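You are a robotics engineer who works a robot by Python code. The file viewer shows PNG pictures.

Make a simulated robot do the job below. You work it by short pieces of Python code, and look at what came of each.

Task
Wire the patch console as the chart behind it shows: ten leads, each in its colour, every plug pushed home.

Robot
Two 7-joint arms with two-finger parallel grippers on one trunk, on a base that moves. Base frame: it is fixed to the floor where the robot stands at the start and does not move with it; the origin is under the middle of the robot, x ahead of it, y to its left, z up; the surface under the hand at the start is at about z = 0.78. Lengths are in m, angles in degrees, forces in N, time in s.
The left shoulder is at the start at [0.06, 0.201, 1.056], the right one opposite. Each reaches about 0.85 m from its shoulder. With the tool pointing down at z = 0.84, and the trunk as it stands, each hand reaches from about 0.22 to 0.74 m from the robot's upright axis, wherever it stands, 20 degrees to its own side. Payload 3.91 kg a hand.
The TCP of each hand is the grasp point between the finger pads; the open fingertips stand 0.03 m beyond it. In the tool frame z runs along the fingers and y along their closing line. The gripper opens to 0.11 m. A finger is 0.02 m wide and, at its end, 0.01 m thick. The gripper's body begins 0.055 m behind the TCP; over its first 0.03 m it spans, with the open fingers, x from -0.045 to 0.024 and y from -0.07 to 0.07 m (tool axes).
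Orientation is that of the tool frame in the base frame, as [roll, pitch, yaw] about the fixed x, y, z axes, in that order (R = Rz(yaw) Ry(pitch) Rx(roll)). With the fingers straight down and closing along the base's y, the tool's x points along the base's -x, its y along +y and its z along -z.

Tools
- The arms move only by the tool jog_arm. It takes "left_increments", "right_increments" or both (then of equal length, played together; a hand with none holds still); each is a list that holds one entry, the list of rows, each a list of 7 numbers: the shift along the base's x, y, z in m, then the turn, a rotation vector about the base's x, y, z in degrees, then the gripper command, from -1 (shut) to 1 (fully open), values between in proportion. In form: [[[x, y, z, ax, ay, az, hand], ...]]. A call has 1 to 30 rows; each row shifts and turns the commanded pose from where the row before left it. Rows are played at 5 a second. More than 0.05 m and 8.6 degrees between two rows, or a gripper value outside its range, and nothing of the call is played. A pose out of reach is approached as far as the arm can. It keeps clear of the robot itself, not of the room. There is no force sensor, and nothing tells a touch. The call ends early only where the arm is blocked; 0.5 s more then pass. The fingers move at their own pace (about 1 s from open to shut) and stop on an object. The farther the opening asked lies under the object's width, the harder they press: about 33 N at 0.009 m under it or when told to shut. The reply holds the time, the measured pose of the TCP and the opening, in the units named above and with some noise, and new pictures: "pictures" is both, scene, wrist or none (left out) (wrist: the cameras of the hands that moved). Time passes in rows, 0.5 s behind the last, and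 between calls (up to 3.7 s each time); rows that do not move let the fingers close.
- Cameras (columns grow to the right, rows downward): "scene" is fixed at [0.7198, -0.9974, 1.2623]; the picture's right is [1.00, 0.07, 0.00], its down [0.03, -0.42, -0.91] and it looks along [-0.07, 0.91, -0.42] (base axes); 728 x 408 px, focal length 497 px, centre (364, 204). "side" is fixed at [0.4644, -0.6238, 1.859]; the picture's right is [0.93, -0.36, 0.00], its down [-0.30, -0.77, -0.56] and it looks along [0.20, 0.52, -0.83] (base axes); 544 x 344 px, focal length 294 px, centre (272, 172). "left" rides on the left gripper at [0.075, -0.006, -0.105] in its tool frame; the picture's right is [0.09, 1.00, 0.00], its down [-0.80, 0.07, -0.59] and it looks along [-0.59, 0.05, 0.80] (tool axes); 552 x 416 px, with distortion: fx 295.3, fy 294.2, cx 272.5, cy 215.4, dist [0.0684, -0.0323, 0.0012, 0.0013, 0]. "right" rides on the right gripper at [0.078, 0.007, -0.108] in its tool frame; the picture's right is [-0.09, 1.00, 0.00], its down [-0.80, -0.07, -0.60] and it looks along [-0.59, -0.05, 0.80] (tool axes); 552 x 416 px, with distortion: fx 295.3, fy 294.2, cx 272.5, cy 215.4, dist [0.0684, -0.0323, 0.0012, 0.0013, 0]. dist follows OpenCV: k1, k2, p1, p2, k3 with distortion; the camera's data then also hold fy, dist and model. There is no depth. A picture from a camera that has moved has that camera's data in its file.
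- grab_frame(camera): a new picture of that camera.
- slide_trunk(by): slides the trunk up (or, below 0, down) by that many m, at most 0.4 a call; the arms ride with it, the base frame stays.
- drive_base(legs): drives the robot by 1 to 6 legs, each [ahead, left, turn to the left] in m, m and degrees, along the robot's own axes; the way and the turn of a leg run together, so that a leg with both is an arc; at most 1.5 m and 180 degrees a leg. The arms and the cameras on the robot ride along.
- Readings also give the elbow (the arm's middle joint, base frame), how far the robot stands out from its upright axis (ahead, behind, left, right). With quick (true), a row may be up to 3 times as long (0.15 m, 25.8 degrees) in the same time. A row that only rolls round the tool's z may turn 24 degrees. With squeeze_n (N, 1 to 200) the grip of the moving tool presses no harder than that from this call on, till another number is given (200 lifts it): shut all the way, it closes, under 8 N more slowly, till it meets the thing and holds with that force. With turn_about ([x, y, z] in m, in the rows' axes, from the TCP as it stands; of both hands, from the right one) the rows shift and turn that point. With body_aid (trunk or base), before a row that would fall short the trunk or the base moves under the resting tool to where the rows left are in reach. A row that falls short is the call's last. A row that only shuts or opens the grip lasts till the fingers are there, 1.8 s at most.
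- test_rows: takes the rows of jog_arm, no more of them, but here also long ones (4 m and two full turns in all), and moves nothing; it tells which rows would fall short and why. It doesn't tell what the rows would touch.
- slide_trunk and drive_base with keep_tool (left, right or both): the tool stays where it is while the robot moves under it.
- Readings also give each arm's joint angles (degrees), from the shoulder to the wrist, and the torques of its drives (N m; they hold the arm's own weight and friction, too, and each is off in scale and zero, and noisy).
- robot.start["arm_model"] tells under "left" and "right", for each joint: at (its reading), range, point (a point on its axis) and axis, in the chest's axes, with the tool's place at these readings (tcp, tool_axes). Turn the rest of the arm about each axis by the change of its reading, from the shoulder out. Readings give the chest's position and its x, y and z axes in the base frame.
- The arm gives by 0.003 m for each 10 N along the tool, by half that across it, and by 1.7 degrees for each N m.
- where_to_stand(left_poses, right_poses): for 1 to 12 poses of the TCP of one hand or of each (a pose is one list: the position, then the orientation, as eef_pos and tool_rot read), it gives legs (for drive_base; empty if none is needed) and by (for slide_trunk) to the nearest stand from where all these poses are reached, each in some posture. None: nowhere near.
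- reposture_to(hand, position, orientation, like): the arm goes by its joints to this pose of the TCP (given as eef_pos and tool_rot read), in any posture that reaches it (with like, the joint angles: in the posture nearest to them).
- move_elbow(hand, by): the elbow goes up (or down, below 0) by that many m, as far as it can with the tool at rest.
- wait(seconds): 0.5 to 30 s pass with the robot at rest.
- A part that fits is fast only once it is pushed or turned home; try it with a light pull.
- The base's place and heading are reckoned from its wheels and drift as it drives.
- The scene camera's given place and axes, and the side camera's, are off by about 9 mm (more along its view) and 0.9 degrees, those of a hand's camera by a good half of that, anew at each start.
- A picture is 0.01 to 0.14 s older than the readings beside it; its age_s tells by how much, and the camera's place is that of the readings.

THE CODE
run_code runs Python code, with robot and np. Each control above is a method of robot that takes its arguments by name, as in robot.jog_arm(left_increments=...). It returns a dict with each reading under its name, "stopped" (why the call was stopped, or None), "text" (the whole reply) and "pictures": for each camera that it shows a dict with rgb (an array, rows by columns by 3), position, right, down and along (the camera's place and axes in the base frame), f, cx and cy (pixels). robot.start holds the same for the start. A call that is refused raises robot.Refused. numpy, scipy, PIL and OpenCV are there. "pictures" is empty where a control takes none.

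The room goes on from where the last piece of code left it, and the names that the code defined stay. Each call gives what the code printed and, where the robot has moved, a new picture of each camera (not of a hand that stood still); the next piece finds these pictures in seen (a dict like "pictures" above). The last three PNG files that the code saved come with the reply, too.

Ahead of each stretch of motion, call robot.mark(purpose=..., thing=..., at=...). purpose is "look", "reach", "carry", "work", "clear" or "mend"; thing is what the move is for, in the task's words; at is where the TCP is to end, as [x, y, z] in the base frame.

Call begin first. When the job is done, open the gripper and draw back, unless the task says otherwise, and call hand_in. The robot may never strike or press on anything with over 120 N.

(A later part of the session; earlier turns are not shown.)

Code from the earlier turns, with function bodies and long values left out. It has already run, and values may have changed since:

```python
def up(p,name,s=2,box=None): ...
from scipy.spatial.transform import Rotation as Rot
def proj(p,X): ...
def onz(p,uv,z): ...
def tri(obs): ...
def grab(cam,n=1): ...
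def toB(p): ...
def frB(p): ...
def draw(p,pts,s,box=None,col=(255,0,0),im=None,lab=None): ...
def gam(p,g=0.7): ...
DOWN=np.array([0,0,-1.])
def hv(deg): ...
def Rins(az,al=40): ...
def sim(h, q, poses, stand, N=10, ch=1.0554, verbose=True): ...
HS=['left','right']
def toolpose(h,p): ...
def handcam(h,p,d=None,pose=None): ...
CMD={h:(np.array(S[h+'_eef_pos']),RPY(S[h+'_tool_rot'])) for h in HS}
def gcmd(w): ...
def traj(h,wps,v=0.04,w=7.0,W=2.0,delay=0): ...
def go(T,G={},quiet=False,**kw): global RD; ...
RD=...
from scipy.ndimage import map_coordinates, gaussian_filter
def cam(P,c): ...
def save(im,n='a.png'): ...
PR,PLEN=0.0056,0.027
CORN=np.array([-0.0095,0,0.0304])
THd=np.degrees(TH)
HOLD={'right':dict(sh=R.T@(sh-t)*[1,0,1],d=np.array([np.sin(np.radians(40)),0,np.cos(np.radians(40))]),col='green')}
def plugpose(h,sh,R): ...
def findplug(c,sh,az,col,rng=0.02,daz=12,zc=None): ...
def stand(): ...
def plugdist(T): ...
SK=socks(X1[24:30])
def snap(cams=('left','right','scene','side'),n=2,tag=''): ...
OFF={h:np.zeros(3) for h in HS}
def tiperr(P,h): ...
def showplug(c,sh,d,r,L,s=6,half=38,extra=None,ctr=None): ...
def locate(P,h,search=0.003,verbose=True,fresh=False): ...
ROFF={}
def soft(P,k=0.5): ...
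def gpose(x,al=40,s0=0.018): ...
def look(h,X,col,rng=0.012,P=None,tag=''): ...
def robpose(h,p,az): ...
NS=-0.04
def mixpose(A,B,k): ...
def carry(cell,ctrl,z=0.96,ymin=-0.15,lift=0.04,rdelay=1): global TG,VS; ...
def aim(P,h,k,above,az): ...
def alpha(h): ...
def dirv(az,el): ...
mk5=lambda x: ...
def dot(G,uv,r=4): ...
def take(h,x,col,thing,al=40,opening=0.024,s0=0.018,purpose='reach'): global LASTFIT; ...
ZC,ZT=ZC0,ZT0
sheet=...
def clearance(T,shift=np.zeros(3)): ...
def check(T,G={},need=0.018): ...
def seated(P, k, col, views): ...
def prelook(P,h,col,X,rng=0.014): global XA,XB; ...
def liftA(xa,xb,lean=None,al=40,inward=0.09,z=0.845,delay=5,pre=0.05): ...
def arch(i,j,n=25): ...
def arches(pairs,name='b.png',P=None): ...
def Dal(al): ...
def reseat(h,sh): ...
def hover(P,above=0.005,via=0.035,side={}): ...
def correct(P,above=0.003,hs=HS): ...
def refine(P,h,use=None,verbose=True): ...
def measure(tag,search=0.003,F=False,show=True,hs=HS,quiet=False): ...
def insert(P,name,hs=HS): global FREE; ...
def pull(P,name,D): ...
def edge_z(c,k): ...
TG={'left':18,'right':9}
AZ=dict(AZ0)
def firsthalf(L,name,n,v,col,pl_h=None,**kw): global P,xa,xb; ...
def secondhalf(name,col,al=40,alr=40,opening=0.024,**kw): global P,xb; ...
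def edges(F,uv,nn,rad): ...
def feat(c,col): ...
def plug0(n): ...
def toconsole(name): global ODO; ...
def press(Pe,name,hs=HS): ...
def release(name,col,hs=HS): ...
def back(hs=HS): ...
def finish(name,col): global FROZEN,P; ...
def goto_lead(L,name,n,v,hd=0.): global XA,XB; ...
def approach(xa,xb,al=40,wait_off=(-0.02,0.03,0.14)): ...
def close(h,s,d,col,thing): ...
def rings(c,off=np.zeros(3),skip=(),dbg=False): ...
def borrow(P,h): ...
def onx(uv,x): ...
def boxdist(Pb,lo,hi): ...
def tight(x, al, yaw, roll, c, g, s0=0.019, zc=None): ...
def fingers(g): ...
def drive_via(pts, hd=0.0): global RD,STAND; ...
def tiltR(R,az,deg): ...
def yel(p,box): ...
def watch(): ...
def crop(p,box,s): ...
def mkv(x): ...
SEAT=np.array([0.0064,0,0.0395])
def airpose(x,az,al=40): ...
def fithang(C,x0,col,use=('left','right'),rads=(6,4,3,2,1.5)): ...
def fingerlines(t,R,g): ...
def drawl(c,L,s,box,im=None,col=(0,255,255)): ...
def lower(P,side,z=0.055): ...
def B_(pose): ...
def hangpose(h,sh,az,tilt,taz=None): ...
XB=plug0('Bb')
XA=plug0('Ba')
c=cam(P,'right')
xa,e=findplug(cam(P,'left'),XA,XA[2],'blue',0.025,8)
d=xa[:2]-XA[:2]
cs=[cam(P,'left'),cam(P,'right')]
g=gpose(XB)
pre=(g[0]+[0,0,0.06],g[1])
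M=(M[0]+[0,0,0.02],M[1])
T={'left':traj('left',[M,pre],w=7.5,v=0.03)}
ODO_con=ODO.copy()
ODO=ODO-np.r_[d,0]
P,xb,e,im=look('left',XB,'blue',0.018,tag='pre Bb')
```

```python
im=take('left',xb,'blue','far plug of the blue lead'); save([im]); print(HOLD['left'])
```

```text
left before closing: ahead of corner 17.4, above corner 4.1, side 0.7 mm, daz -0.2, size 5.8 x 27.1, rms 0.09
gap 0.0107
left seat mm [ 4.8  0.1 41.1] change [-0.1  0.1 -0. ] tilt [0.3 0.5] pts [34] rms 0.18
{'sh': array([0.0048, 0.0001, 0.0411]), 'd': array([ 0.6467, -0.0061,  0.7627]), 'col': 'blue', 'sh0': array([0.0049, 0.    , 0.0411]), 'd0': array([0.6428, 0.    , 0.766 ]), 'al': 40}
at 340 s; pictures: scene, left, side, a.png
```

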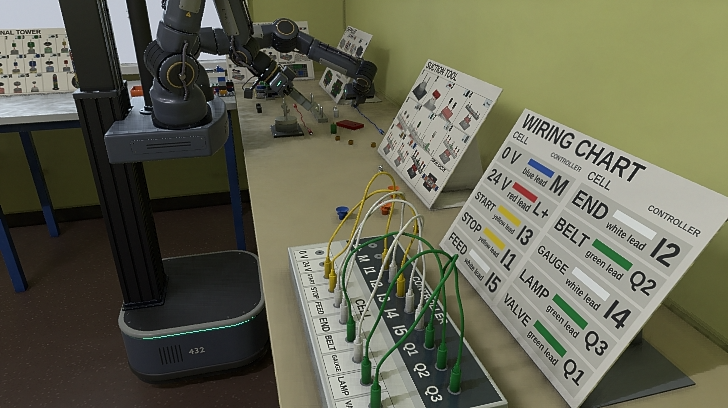

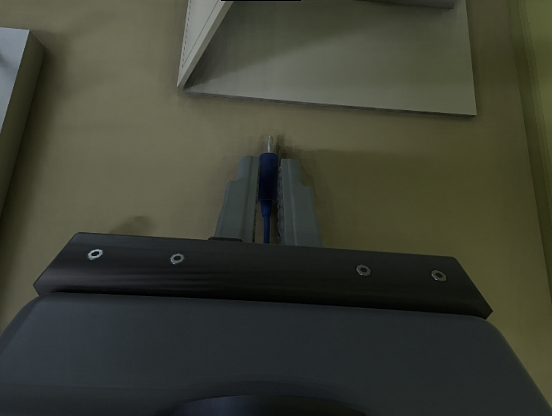

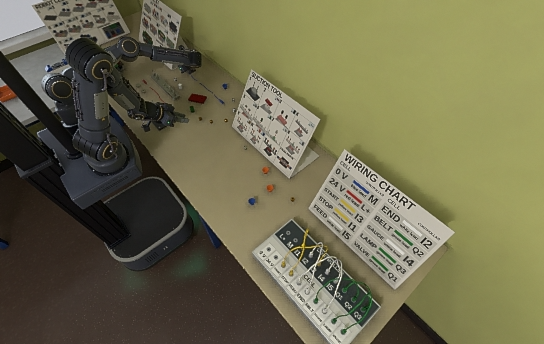

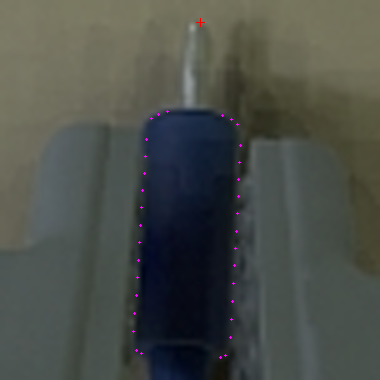

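```python
p0,R0=CMD['left']; sh0=toB(p0+R0@HOLD['left']['sh']); print(sh0,toB(np.r_[xa[:2],0]))
rs=toB(CMD['right'][0]+CMD['right'][1]@SEAT); print('right seat',rs)
top=hangpose('left',(0.785,0.425,1.105),104,26,-115)
W1=(p0+[0,0,0.04]+frB([0,-0.008,0]),R0)
W2=plugpose('left',frB((0.795,0.645,0.955)),mixpose(W1,top,0.4)[1])
W3=plugpose('left',frB((0.792,0.52,1.05)),mixpose(W1,top,0.78)[1])
W4=hangpose('left',(0.765,0.405,1.155),104,28,-125)
catch=hangpose('left',(rs[0]+0.115,rs[1]+0.075,1.19),104,28,-140)
T={'left':traj('left',[W1+(0.02,),W2+(0.03,),W3+(0.028,),top+(0.022,),W4+(0.016,),catch+(0.022,)],w=6,W=5.3)}
check(T); clearance(T,shift=ODO)
q=sim('left',np.array(RD['left_joint angles'],float),[B_(w) for w in (W1,W2,W3,top,W4,catch)],(*toB(stand()[0])[:2],stand()[1]-THd))
for p,R in T['left'][::3]: print(toB(p+R@HOLD['left']['sh']).round(3),toB(R@HOLD['left']['d']).round(2))
hp=catch[0]+catch[1]@HOLD['left']['sh']+hv(THd-125)*0.062-[0,0,0.293]; print(toB(hp))
print(proj(handcam('left',P['left'],pose=catch),[hp,hp+[0,0,.027]]),proj(cam(P,'right'),[hp,hp+[0,0,.027]]))
```

```text
[0.7956 0.7465 0.7863] [0.799  0.3502 0.    ]
right seat [0.5503 0.2452 0.9028]
{'l-chart3': (0.027, 0), 'l-bench': (0.036, 0), 'l-small': (0.024, 0), 'hands': (0.215, 33)}
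33 rows: every row is in reach
{'l-chart3': (0.046, 0), 'l-bench': (0.036, 0), 'l-small': (0.035, 0), 'hands': (0.215, 33)}
left [0.796 0.704 0.849] [  3.  83.  23.  37. -93.  92. -61.] step 0 err 0.0 min j6 89 elbow [0.52 0.65 1.09]
left [0.791 0.624 0.991] [  4.  63.  40.  47. -78.  92. -59.] step 3 err 0.0 min j6 92 elbow [0.49 0.68 1.19]
left [0.782 0.517 1.09 ] [  1.  57.  53.  46. -65.  89. -52.] step 1 err 0.0 min j6 89 elbow [0.47 0.68 1.23]
left [0.772 0.432 1.144] [ -2.  56.  59.  46. -60.  83. -44.] step 1 err 0.0001 min j6 83 elbow [0.47 0.67 1.24]
left [0.749 0.412 1.192] [ -5.  51.  60.  49. -61.  82. -42.] step 1 err 0.0 min j6 82 elbow [0.45 0.67 1.26]
left [0.646 0.331 1.225] [ -7.  43.  64.  69. -60.  74. -22.] step 3 err 0.0 min j6 74 elbow [0.42 0.67 1.3 ]
[0.796 0.746 0.786] [-0.02  1.    0.01]
[0.796 0.742 0.803] [-0.02  1.   -0.  ]
[0.795 0.715 0.856] [-0.02  0.99 -0.12]
[0.795 0.666 0.923] [ 0.    0.94 -0.35]
[0.794 0.605 0.983] [ 0.04  0.82 -0.57]
[0.792 0.537 1.035] [ 0.09  0.67 -0.74]
[0.788 0.473 1.077] [ 0.14  0.52 -0.84]
[0.78  0.428 1.114] [ 0.2   0.42 -0.89]
[0.758 0.4   1.149] [ 0.26  0.38 -0.89]
[0.718 0.365 1.171] [ 0.3   0.35 -0.89]
[0.679 0.332 1.185] [ 0.34  0.32 -0.89]
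[0.665 0.32  1.19 ] [ 0.35  0.31 -0.88]
[0.6298 0.2694 0.897 ]
[[119.5493 -24.218 ]
 [124.8646  -9.4152]] [[320.2537 177.5812]
 [323.3107 209.6185]]
at 340 s; pictures: scene, side
```

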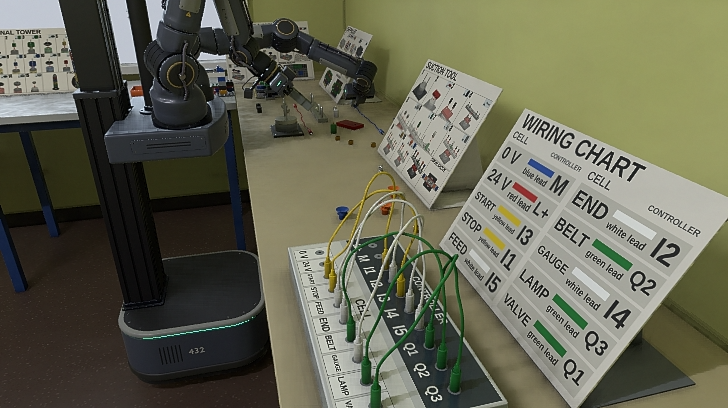

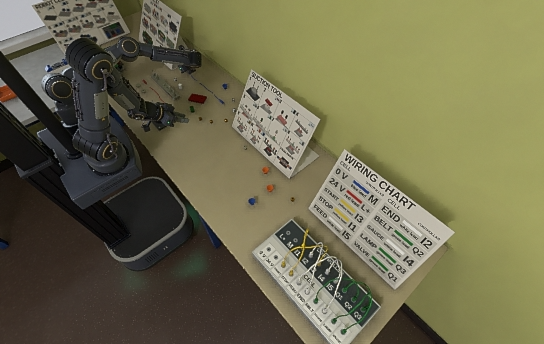

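```python
W4=hangpose('left',(0.765,0.405,1.16),104,30,-120)
catch=hangpose('left',(rs[0]+0.115,rs[1]+0.072,1.205),104,37,-124)
T={'left':traj('left',[W1+(0.025,),W2+(0.035,),W3+(0.033,),top+(0.025,),W4+(0.018,),catch+(0.025,)],w=7,W=5.3)}
hp=catch[0]+catch[1]@HOLD['left']['sh']+hv(THd-115)*0.065-[0,0,0.303]; print(toB(hp))
print(proj(handcam('left',P['left'],pose=catch),[hp,hp+[0,0,.027]]),proj(cam(P,'right'),[hp,hp+[0,0,.027]]))
assert check(T) and len(T['left'])<=31
NAME='blue lead 0 V to M'
robot.mark(purpose='carry',thing='blue lead, lifted by its far plug',at=list(map(float,catch[0])))
go(T)
```

```text
[0.6379 0.2583 0.902 ]
[[137.2696  47.5697]
 [141.5384  57.1324]] [[307.2137 186.8576]
 [310.0063 217.8964]]
{'l-chart3': (0.027, 0), 'l-bench': (0.036, 0), 'l-small': (0.024, 0), 'hands': (0.222, 30)}
30 rows: every row is in reach
t 346.6 30 rows
left err mm [-1.   1.3  0.2] deg [ 0.1 -0.3  0.2] gap 0.0107 q [-21.  46.  57.  56. -66.  89. -26.]
right err mm [ 2.5 -1.7 -1.7] deg [ 0.   0.  -0.1] gap 0.0256 q [-24.  22. -11. 146.  39. -38. -32.]
at 347 s; pictures: scene, left, side
```

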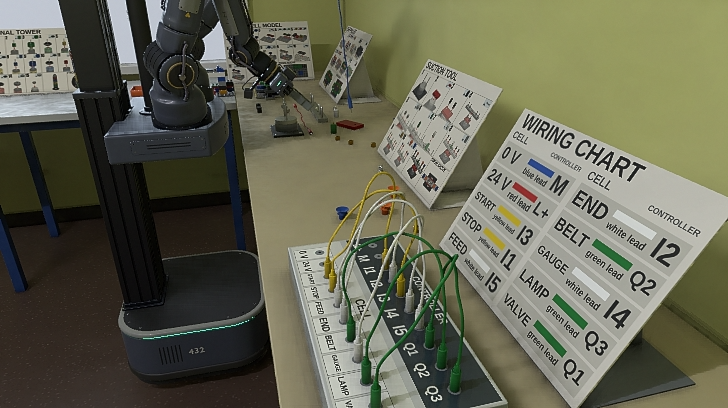

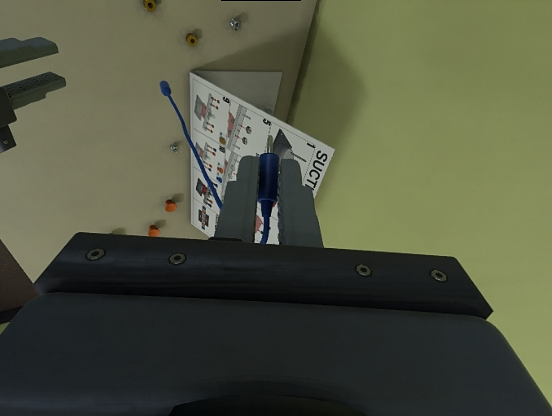

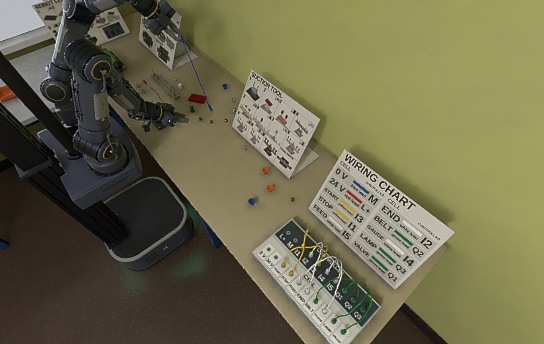

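```python
def blob(p,box,col,s=2.0):
    F=gaussian_filter(feat(p,col)[box[1]:box[3],box[0]:box[2]].astype(float),s); i=np.unravel_index(F.argmax(),F.shape)
    w=np.clip(F-(0.6*F.max()+0.4*np.median(F)),0,None); yy,xx=np.mgrid[:F.shape[0],:F.shape[1]]; w[np.hypot(yy-i[0],xx-i[1])>10]=0
    return np.array([(w*xx).sum()/w.sum()+box[0],(w*yy).sum()/w.sum()+box[1]])
print(blob(grab('left'),(90,20,190,130),'blue').round(1))
for i in range(2):
    r=robot.wait(seconds=0.5); print(r['time'],blob(grab('left'),(90,20,190,130),'blue').round(1))
P=snap(n=2,tag='blue hanging'); save([gam(P['left'])['rgb'],gam(P['right'])['rgb']])
```

```text
[148.4  59.4]
350.7 [147.4  57.8]
351.2 [147.6  57.9]
at 351 s; pictures: scene, side, a.png
```

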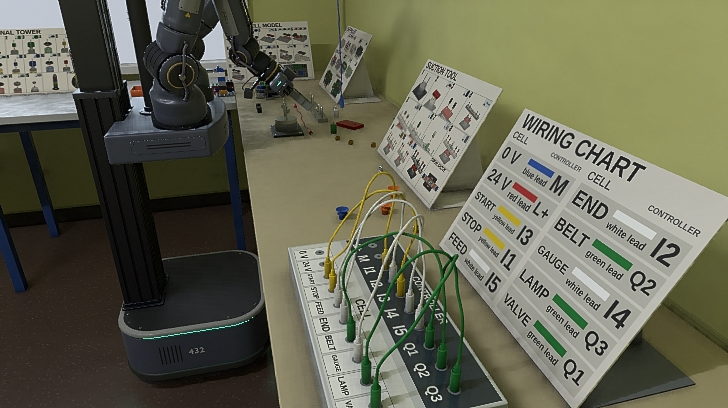

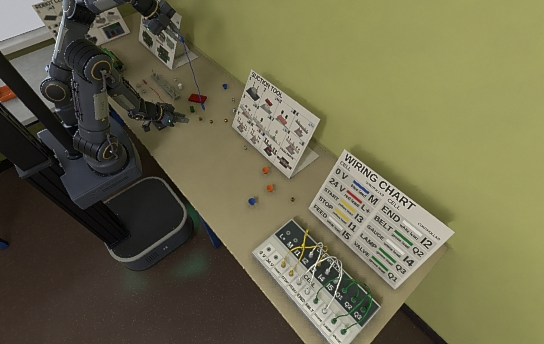

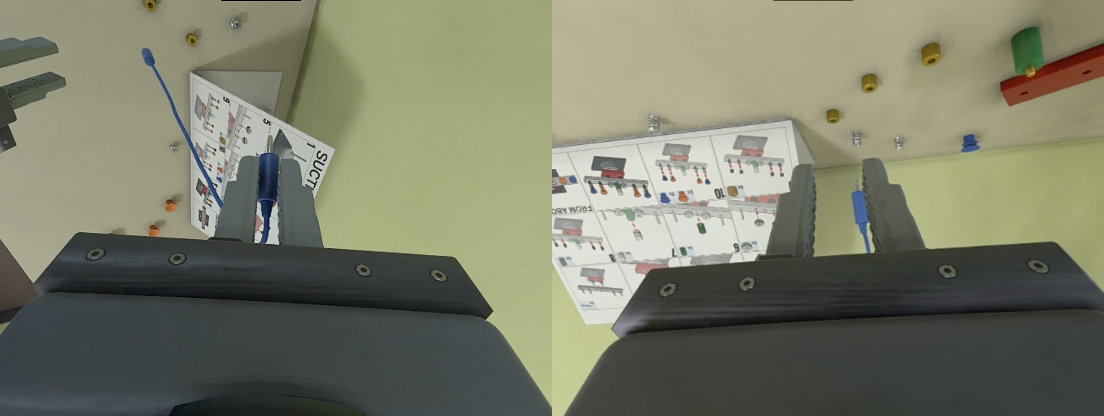

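```python
P=snap(HS,n=3,tag='blue hanging 2'); C={k:cam(P,k) for k in HS}
X,res=tri([(C['left'],blob(C['left'],(90,20,190,130),'blue')),(C['right'],blob(C['right'],(290,185,318,226),'blue',3))]); print(toB(X),res)
XH,e=fithang(C,np.r_[X-[0,0,PLEN/2],0,0],'blue',rads=(4,3,2,1.5))
ims=[showplug(C[k],*mkv(XH),s=5,half=35) for k in HS]
assert e<0.3
AZ['right']=-166; HOLD['right']['al']=40
SEAT=np.array([0.0075,0,0.0393])
gp,gR=airpose(XH,-172); u=hv(-172+THd)
T={'right':traj('right',[(gp+u*0.028,gR,0.015)],w=5)}
assert check(T,need=0.015)
robot.mark(purpose='reach',thing='hanging plug of the blue lead',at=list(map(float,gp)))
go(T,{'right':gcmd(0.028)})
P=snap(HS,n=3,tag='before hanging blue'); C={k:cam(P,k) for k in HS}
x,e=fithang(C,XH,'blue'); x1,e1=fithang(C,x,'blue',('right',),(2,1.5))
t,R=toolpose('right',P['right']); L=fingerlines(t,R,RD['right_finger_gap']); ax=[np.array([x[:3],x[:3]-mkv(x)[1]*0.04])]
a=drawl(C['left'],L,8,(70,10,170,100)); a=drawl(C['left'],ax,8,(70,10,170,100),a,(255,0,255))
save(ims+[showplug(C[k],*mkv(x),s=5,half=35) for k in HS]); save(a,'b.png')
```

```text
[0.6455 0.2567 0.9248] [array([-0.1, -0.5]), array([-0.5,  0.3])]
hang [0.6463 0.2556 0.9103] [ 2.6 -5.1] 0.16
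{'hands': (0.149, 7)}
7 rows: every row is in reach
t 353.2 7 rows
left err mm [-1.   1.2  0.3] deg [ 0.  -0.3  0.2] gap 0.0107 q [-21.  46.  57.  56. -66.  89. -26.]
right err mm [ 1.7 -1.5  0.6] deg [-0.1  0.2 -0.1] gap 0.0281 q [-27.  24. -20. 130.  44. -17. -53.]
hang [0.6467 0.2555 0.9061] [ 3.4 -4.1] 0.19
hang [0.6465 0.2557 0.9063] [ 5.7 -3.1] 0.16
at 353 s; pictures: scene, right, side, a.png, b.png
```

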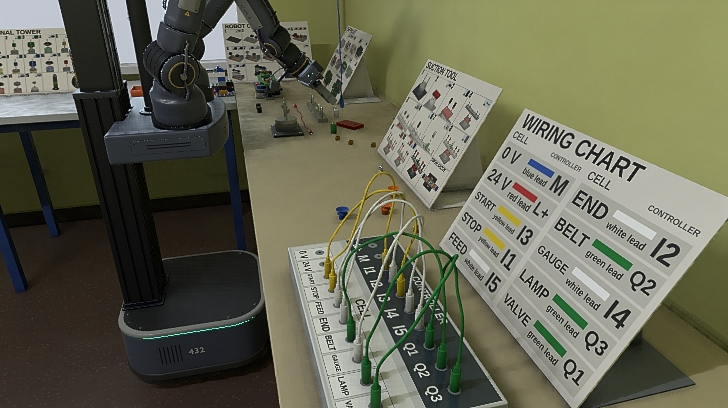

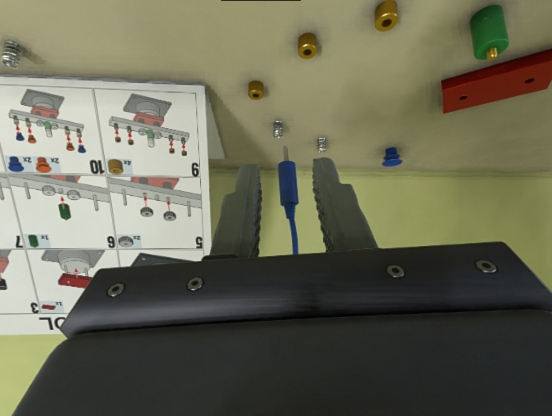

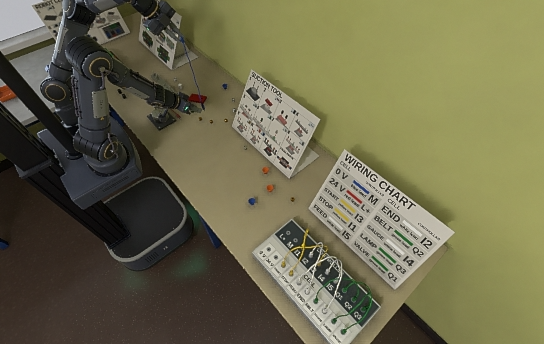

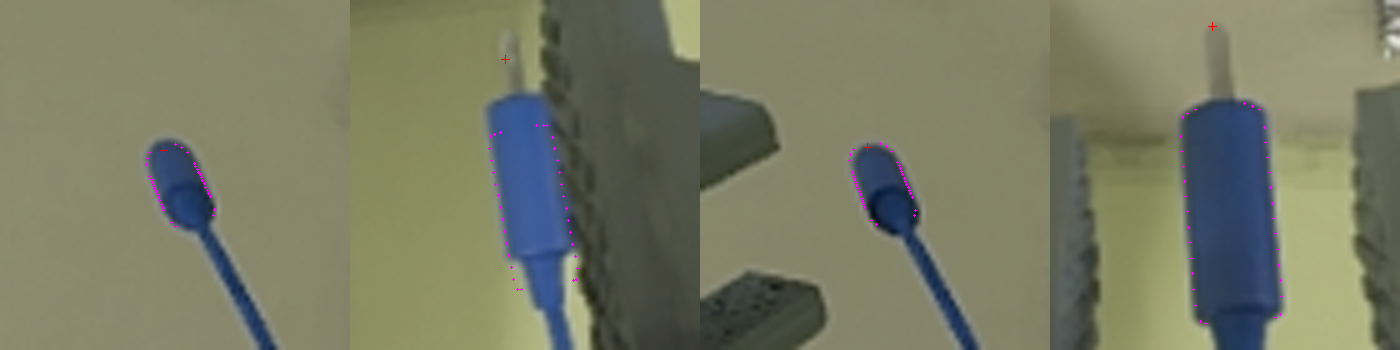

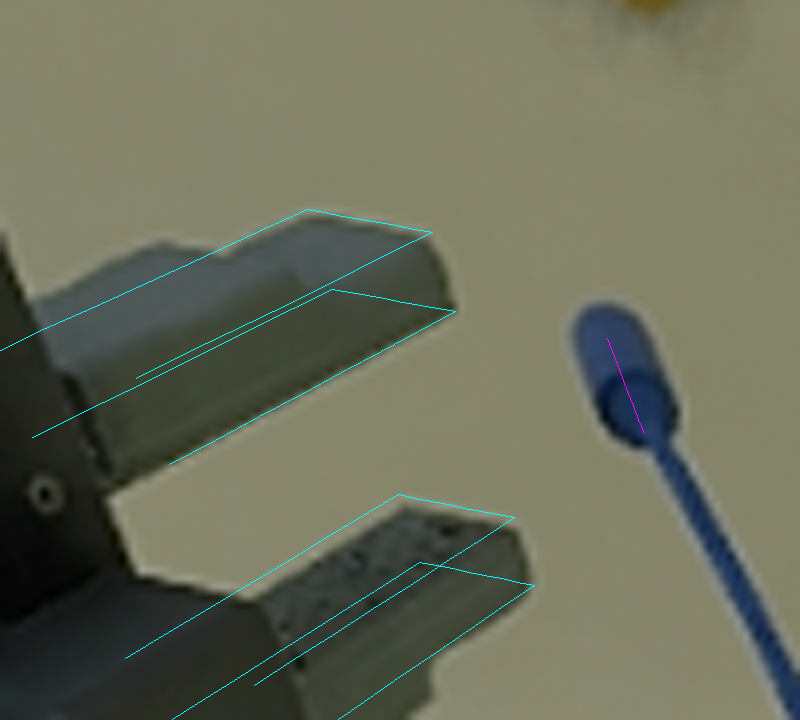

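```python
def aircatch(h,x,az,col,thing,seat=(0.0068,0,0.040)):
    global SEAT,P
    SEAT=np.array(seat); sh,dd,_,_=mkv(x); R_=Rins(az+THd,40); gR=Rot.from_rotvec(np.cross(DOWN,dd)*0.9).as_matrix()@R_; gp=sh-gR@SEAT
    t,R=toolpose(h,P[h]); tgt=CMD[h][0]+(gp-t); Rt=gR@R.T@CMD[h][1]
    robot.mark(purpose='reach',thing=thing,at=list(map(float,tgt)))
    go({h:traj(h,[(tgt,Rt,0.012)])},{h:gcmd(0.024)},quiet=True)
    P=snap(HS,n=3,tag='at '+thing); C={k:cam(P,k) for k in HS}
    x,e=fithang(C,x,col,rads=(4,3,2,1.5)); x1,e1=fithang(C,x,col,(h,),(2,1.5))
    t,R=toolpose(h,P[h]); d=Dal(40); u_=np.array([d[2],0,-d[0]])
    for y in (x1,x):
        s=R.T@(y[:3]-t); print('ahead %.1f above %.1f side %.1f'%((s-CORN)@d*1e3,(s-CORN)@u_*1e3,s[1]*1e3),R.T@mkv(y)[1])
    ims=[showplug(C[k],*mkv(x),s=5) for k in HS]; g=HS[1-HS.index(h)]; m=proj(C[g],[x[:3]])[0].round().astype(int)
    box=(max(m[0]-50,0),max(m[1]-35,0),max(m[0]-50,0)+76,max(m[1]-35,0)+76); ims.append(drawl(C[g],fingerlines(t,R,0.024),5,box))
    ok=0.0045<(s-CORN)@u_<0.0085 and 0.0155<(s-CORN)@d<0.0205 and abs(s[1])<0.004 and e<0.3
    if ok: ims.append(close(h,s,d,col,thing)); HOLD[h]['al']=40
    save(ims); return ok,x
ok,XH=aircatch('right',(x+x1)/2,-172,'blue','hanging plug of the blue lead'); print(ok,HOLD['right'])
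```

```text
hang [0.6455 0.2555 0.9037] [-2.7 -4.2] 0.24
hang [0.6478 0.2558 0.903 ] [-0.6 -3.8] 0.17
ahead 17.5 above 5.1 side -0.7 [ 0.7042 -0.0009  0.71  ]
ahead 16.7 above 7.4 side -0.8 [ 0.7297 -0.0031  0.6838]
gap 0.0106
right seat mm [ 6.5 -0.  38.8] change [-0.5 -0.   0.4] tilt [-0.1 -0.1] pts [34] rms 0.15
True {'sh': array([ 0.0065, -0.    ,  0.0388]), 'd': array([0.6419, 0.0012, 0.7668]), 'col': 'blue', 'sh0': array([ 0.0069, -0.    ,  0.0384]), 'd0': array([0.6428, 0.    , 0.766 ]), 'al': 40}
at 356 s; pictures: scene, right, side, a.png
```

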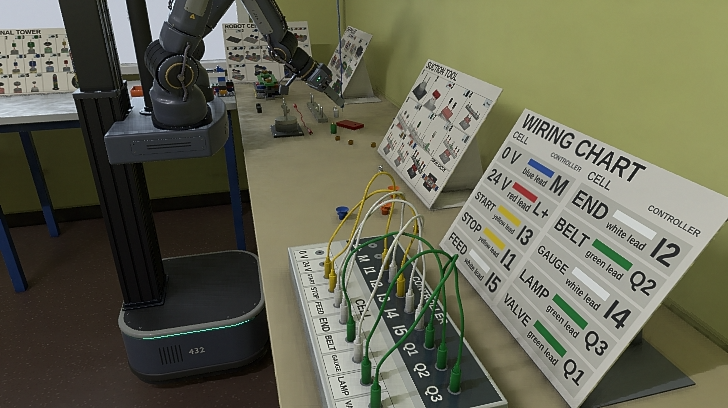

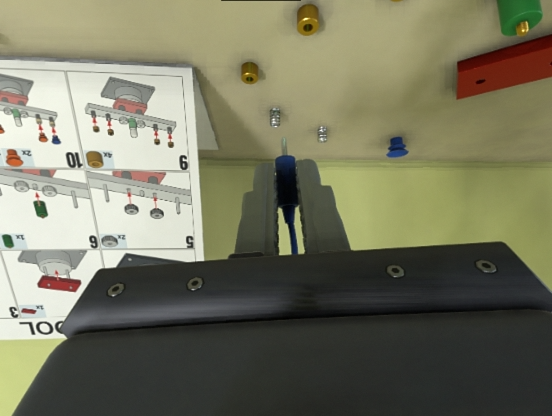

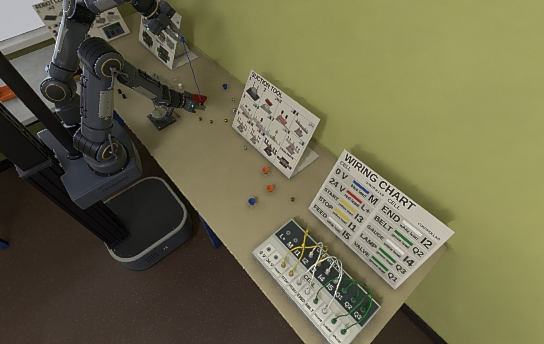

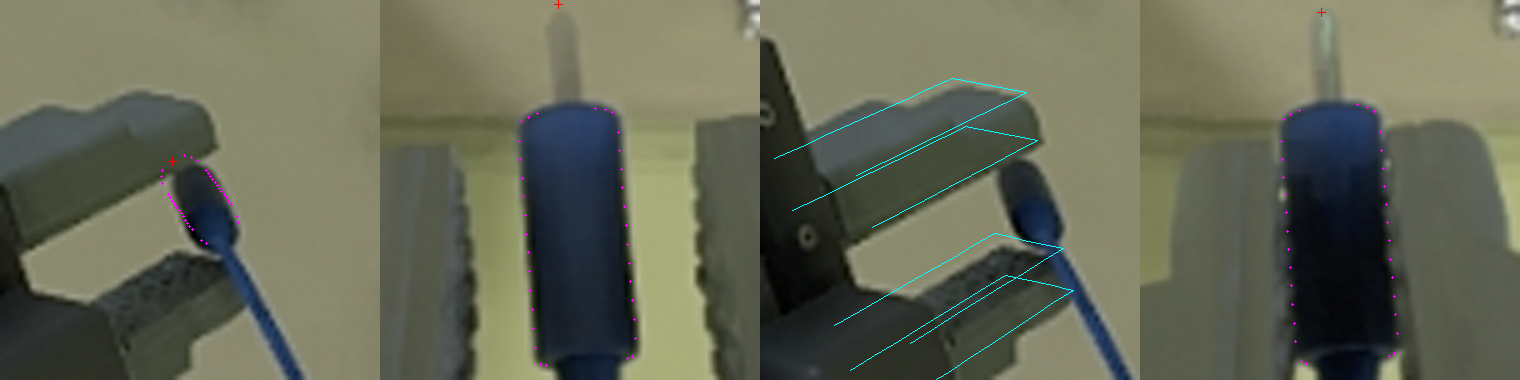

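```python
def gather(cell,ctrl,yl,yr,z=0.96,ymin=-0.15):
    global TG,VS
    TG={'left':10+ctrl,'right':cell}; a,b=toB(SK[cell]),toB(SK[10+ctrl]); VS=min(a[1],b[1])-ymin
    B=robpose('left',(b[0]-NS,yl,z),AZ['left']); M=mixpose(CMD['left'],B,0.5); n=hv(stand()[1]); M=(M[0]+n*0.7*max(0,(B[0]-M[0])@n),M[1])
    return {'left':traj('left',[M,B],v=0.03,w=6,W=3),'right':traj('right',[robpose('right',(a[0]-NS-0.012,yr,z),AZ['right'])],v=0.015,W=3)}
T=gather(0,1,-0.10,-0.105); assert check(T); plugdist(T); print(VS)
robot.mark(purpose='carry',thing=NAME,at=list(map(float,T['left'][-1][0])))
go(T)
P=snap(n=2,tag='blue gathered'); up(gam(P['scene']),'b.png',4,(240,0,440,170))
```

```text
{'hands': (0.074, 9)}
12 rows: every row is in reach
cable span [0.29 0.29 0.27 0.24 0.21 0.19 0.16 0.14 0.12 0.11 0.11 0.11 0.11]
-0.3294620554304799
t 359.0 12 rows
left err mm [0.7 0.7 4.3] deg [-0.1  0.  -0.1] gap 0.0107 q [ 10.  72.  68.  63. -50.  64. -46.]
right err mm [ 2.4 -0.1  0.1] deg [-0.1  0.   0. ] gap 0.0106 q [-64.  28. -55. 125.  66.   5. -66.]
at 359 s; pictures: scene, right, left, side, b.png
```

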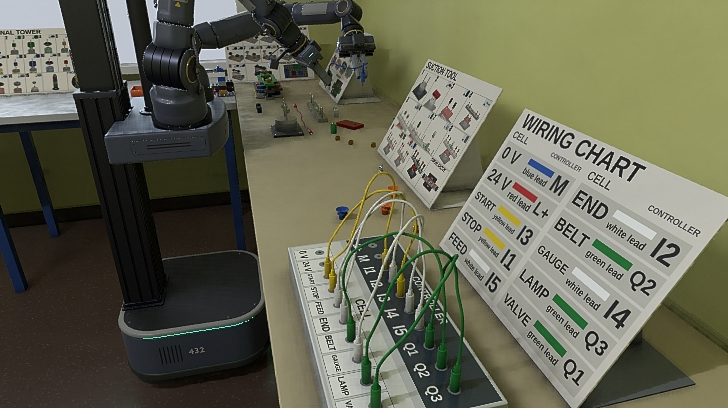

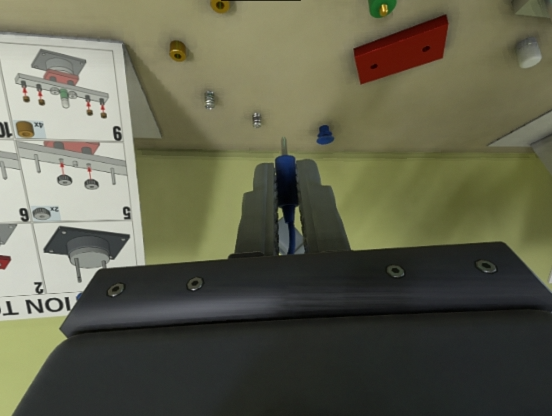

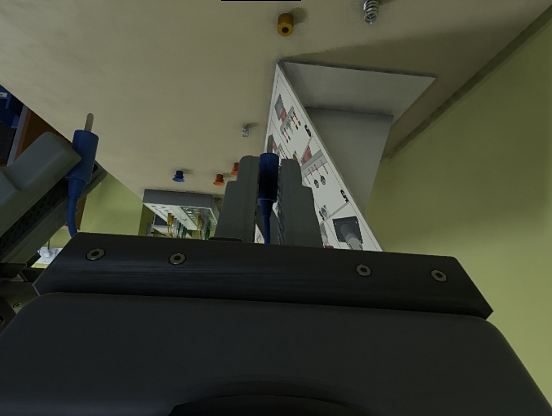

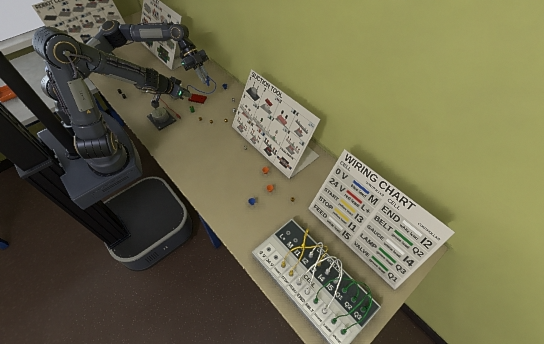

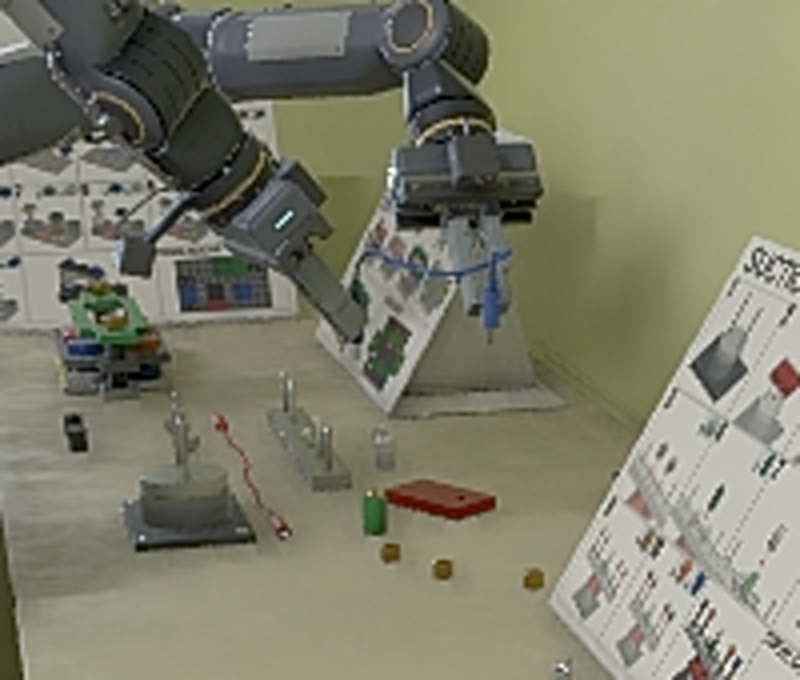

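```python
P=snap(n=6,tag='blue loop')
save([crop(P['side'],(170,50,240,120),10),crop(P['scene'],(305,25,385,95),10)],'a.png')
for h in HS: print(h,toB(CMD[h][0]+CMD[h][1]@HOLD[h]['sh']+ODO))
```

```text
left [0.7323 0.2966 0.96  ]
right [0.6249 0.2913 0.96  ]
at 359 s; pictures: a.png
```

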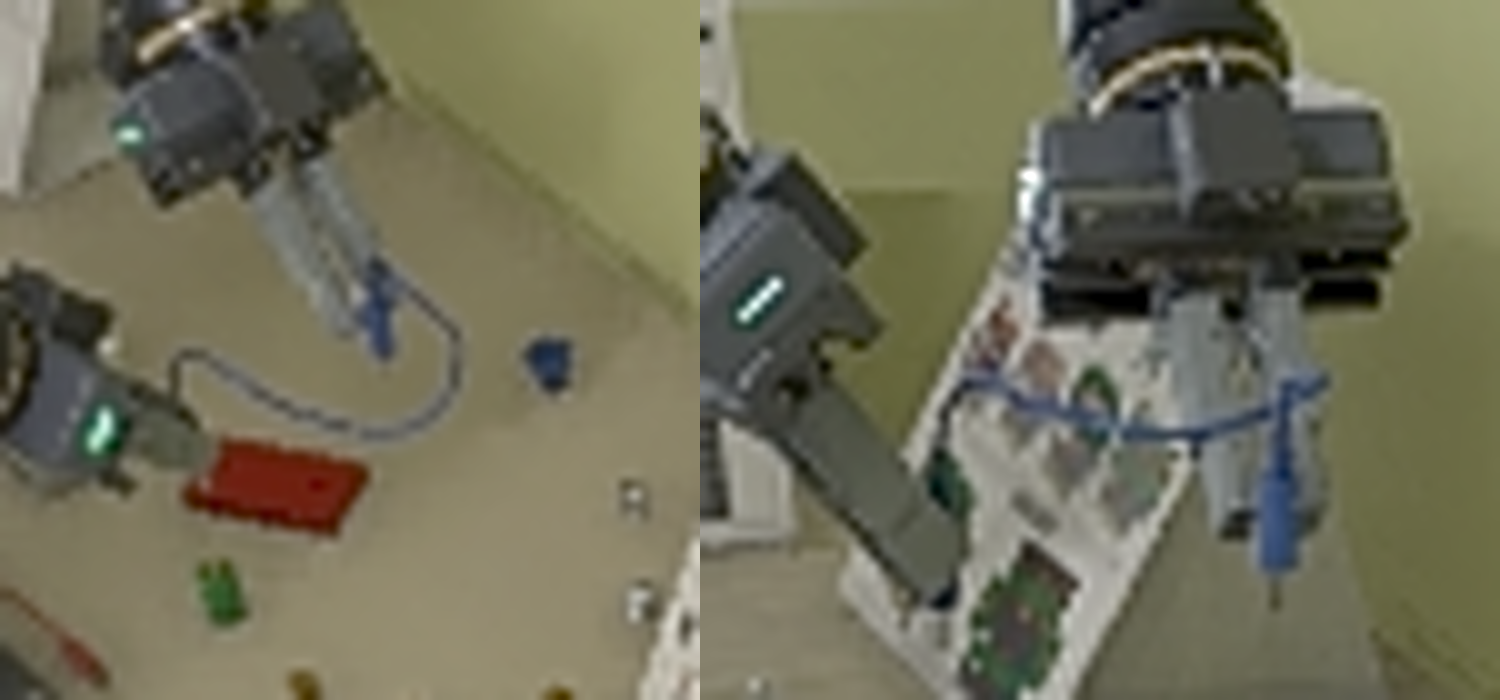

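```python
def toconsole2(name,via):
    global ODO
    robot.mark(purpose='carry',thing=name,at=list(map(float,SK[TG['left']]+[0,0,0.16])))
    ODO=ODO_con.copy(); drive_via(via+[(NS,VS)])
    P=snap(tag='at console '+name,n=2); soft(P,0.8)
    for h in HS: ROFF[h]=np.zeros(3); OFF[h]=ODO.copy(); locate(P,h,0.016,fresh=True)
    for h in HS:
        if len(P['rings_'+h])<2: borrow(P,h)
    ODO=(OFF['left']+OFF['right'])/2*[1,1,0]
    if all(len(P['rings_'+h])>=3 for h in HS):
        for h in HS: refine(P,h)
    for h in HS: print(h,'tip',tiperr(P,h).round(1))
    return P
VS=-0.31
P=toconsole2(NAME,[(0.035,0.33)])
save([crop(P['side'],(245,170,345,300),6),crop(P['scene'],(285,90,465,350),3)],'b.png'); sheet(P,s=4)
```

```text
legs [[-0.097, -0.08, 0.0], [-0.076, -0.64, 0.0]] stopped None at [-0.0458 -0.3147  0.    ] -0.17
left err mm [1.2 6.5 3.8] deg [ 0.  -0.   0.3] gap 0.0107 q [ 10.  72.  68.  62. -50.  64. -46.]
right err mm [ 3.5  3.4 -1.3] deg [-0.1 -0.   0.2] gap 0.0106 q [-64.  28. -55. 125.  66.   5. -66.]
left [1, 11, 2, 12] rms px 0.05 shift mm [-1.6 -7.6  0.7] deg [ 0.05 -0.03 -0.74] sd [0.8 0.6 0.5]
right [10, 11, 12, 15] rms px 0.06 shift mm [ 0.4 -6.7 -2. ] deg [-0.07  0.07 -0.85] sd [0.9 1.3 0.8]
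left seat mm [ 4.2 -0.2 41.5] change [-0.7 -0.2  0.5] tilt [-0.2  0.1] pts [34, 0] rms 0.15
right seat mm [ 6.5  0.3 38.9] change [-0.4  0.3  0.5] tilt [ 2.2 -0.2] pts [24, 34] rms 0.17
left tip [ -5.1  62.9 124.2]
right tip [-16.5  19.  119.4]
at 364 s; pictures: scene, right, left, side, b.png, a.png
```

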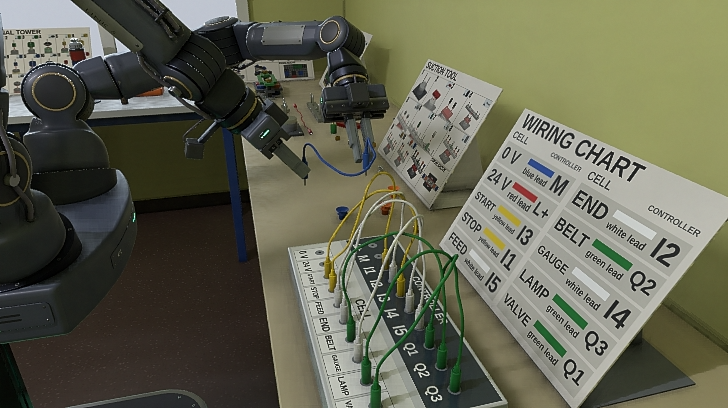

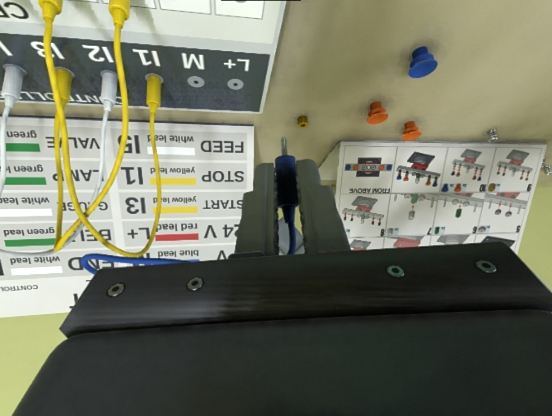

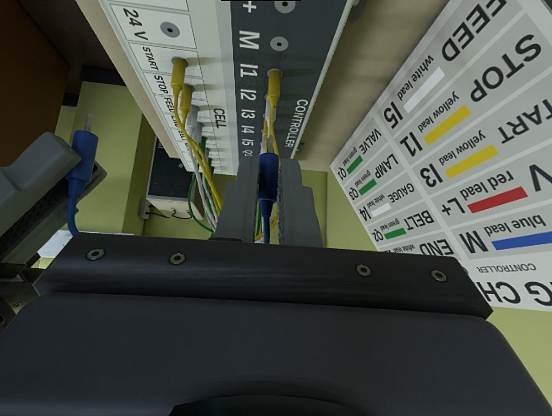

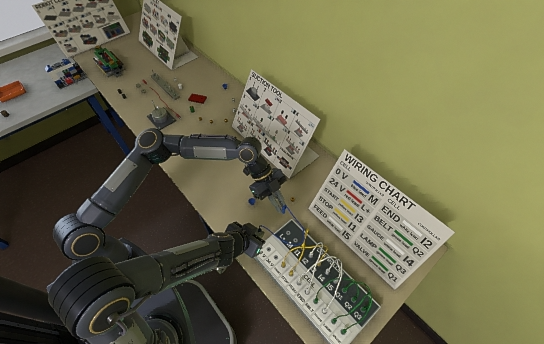

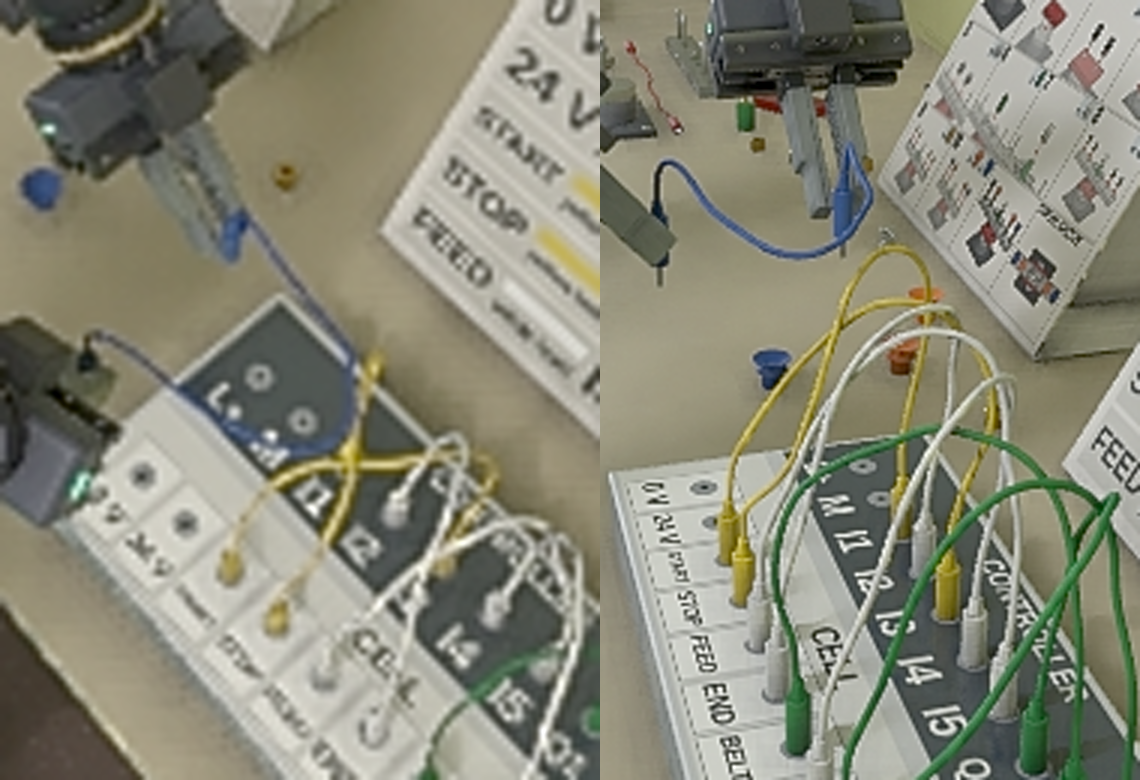

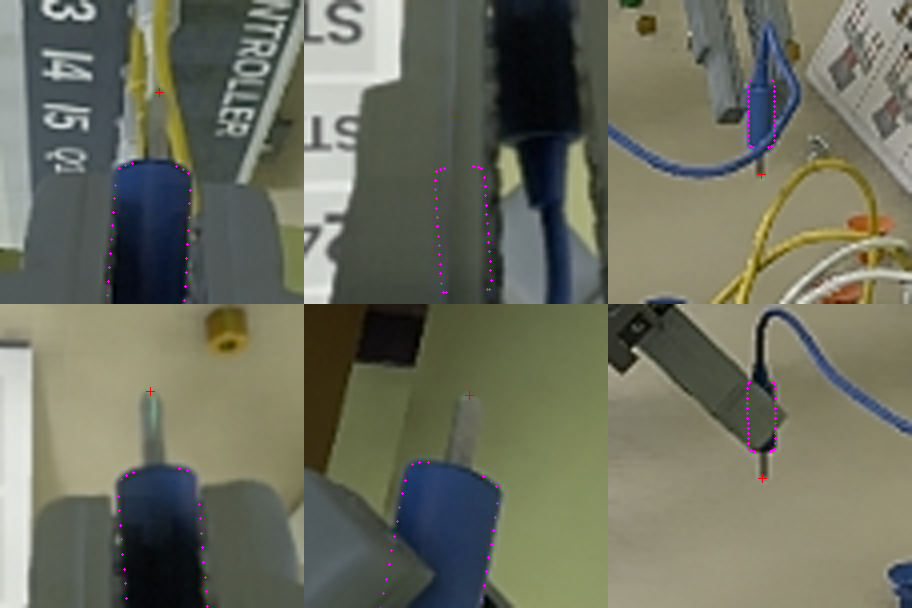

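```python
T={}
for h,s in (('left',(0,0.045,0)),('right',(-0.008,0.012,0))):
    C_=aim(P,h,TG[h],0.055,AZ[h]); A_=aim(P,h,TG[h],0.022,AZ[h]); B2=aim(P,h,TG[h],0.007,AZ[h])
    T[h]=traj(h,[(C_[0]+frB(s),C_[1],0.02),(A_[0]+frB(s)*0.1,A_[1],0.02 if h=='left' else 0.013),B2+(0.008,)])
assert check(T,need=0.012); plugdist(T)
robot.mark(purpose='carry',thing=NAME,at=list(map(float,T['left'][-1][0])))
go(T)
P=measure('blue hover',0.005)
save([crop(P['scene'],(285,130,465,350),4)],'b.png')
```

```text
{'hands': (0.054, 11), 'r-arches': (0.037, 11)}
11 rows: every row is in reach
cable span [0.11 0.11 0.11 0.11 0.11 0.1  0.1  0.1  0.1  0.1  0.1  0.1 ]
t 366.0 11 rows
left err mm [2.1 0.5 0.6] deg [-0.1  0.1 -0. ] gap 0.0107 q [  4.  85.  61.  57. -54.  54. -47.]
right err mm [ 1.2 -0.  -1.2] deg [-0.1  0.1 -0.1] gap 0.0106 q [ -4.  37.   2. 127.  24. -26. -43.]
left [0, 1, 10, 11, 2, 12] rms px 0.08 shift mm [-2.  -6.8  0.2] deg [ 0.16 -0.06 -0.72] sd [0.1 0.1 0.1]
right [0, 1, 11, 2, 3] rms px 0.05 shift mm [ 0.5 -4.6 -0.9] deg [-0.17  0.09 -0.94] sd [0.2 0.1 0.1]
left seat mm [ 4.4 -0.3 40.9] change [ 0.3 -0.2 -0.6] tilt [ 0.  -0.2] pts [34, 20] rms 0.18
    blue hov left 6 rings, tip err [-0.5 -0.1  8.1] tilt deg [0.1 0. ]
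right seat mm [ 6.8  0.2 38.3] change [ 0.2 -0.1 -0.6] tilt [ 0.  -0.2] pts [25, 34] rms 0.17
    blue hov right 5 rings, tip err [-0.9 -0.6  8.5] tilt deg [-0.3  0. ]
at 366 s; pictures: scene, right, left, side, a.png, b.png
```

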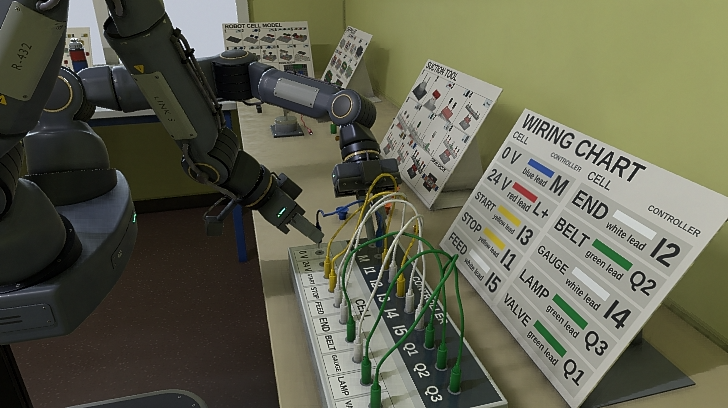

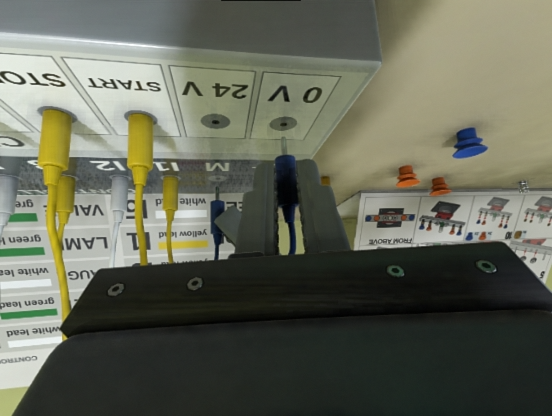

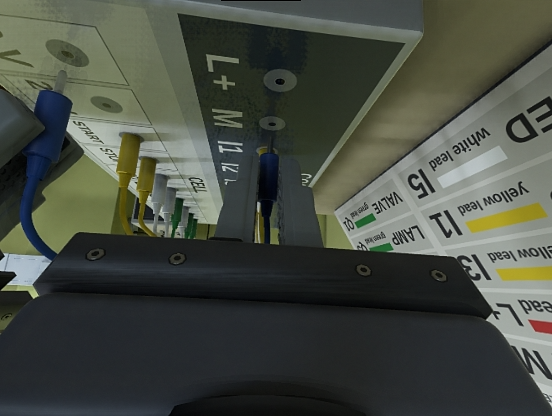

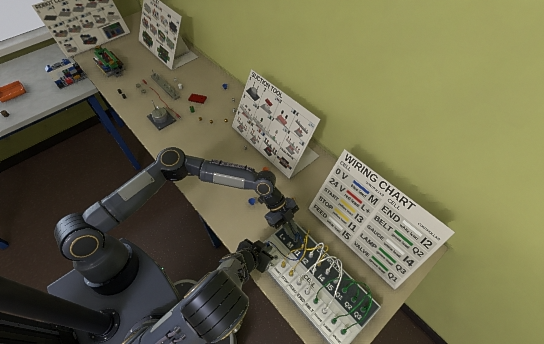

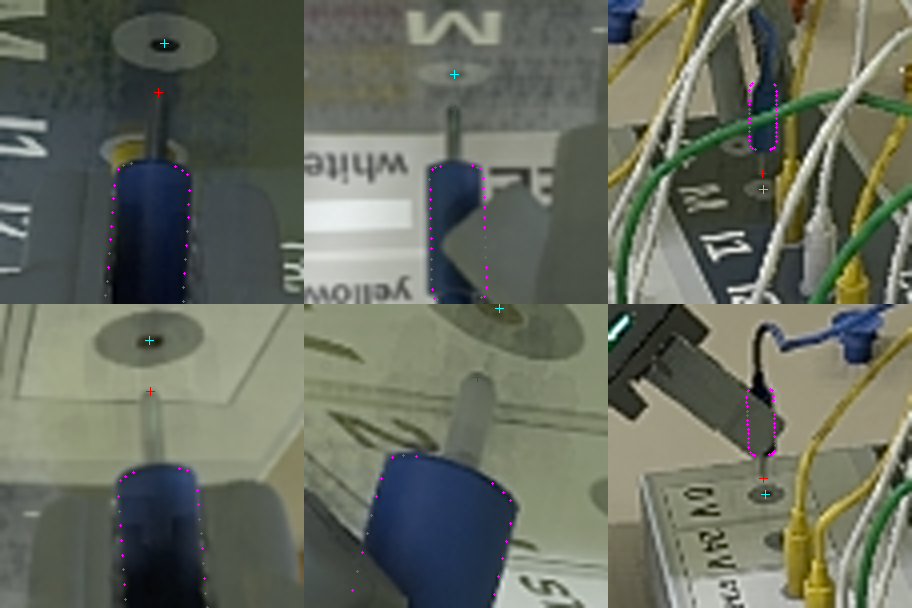

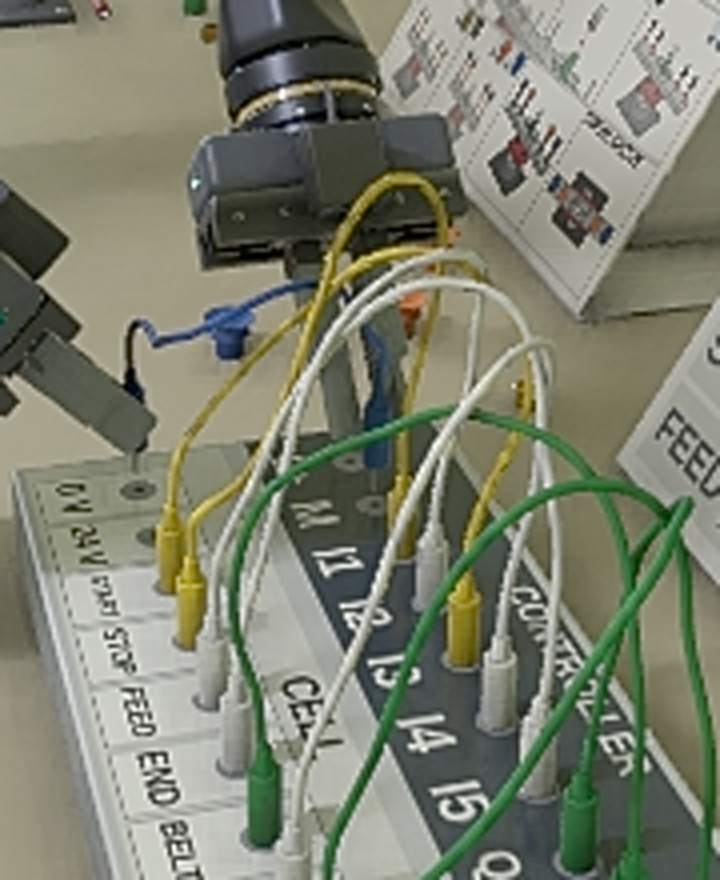

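```python
P=insert(P,NAME)
```

```text
entered  left 5 rings, tip err [-0.2  0.5 -4.2] tilt deg [ 0.2 -0.3] F [-1.8  0.5 -3.3]
    entered  right 4 rings, tip err [-0.2  0.5 -4.4] tilt deg [-0.   0.5] F [ 1.9  0.5 -2.5]
    home blu left 4 rings, tip err [ -0.3   0.5 -13.4] tilt deg [ 0.3 -0.7] F [ -2.5   0.9 -17. ]
    home blu right 4 rings, tip err [ -0.    0.5 -13.5] tilt deg [0.8 0.8] F [  3.9   1.5 -18.2]
    pull blu left 4 rings, tip err [ -0.3   0.9 -13.1] tilt deg [-0.4  0.5] F [-2.9 -0.4  1. ]
    pull blu right 4 rings, tip err [ -0.3   0.7 -13.5] tilt deg [-0.5  1. ] F [ 0.1 -1.   0.7]
at 370 s; pictures: scene, right, left, side, a.png
```

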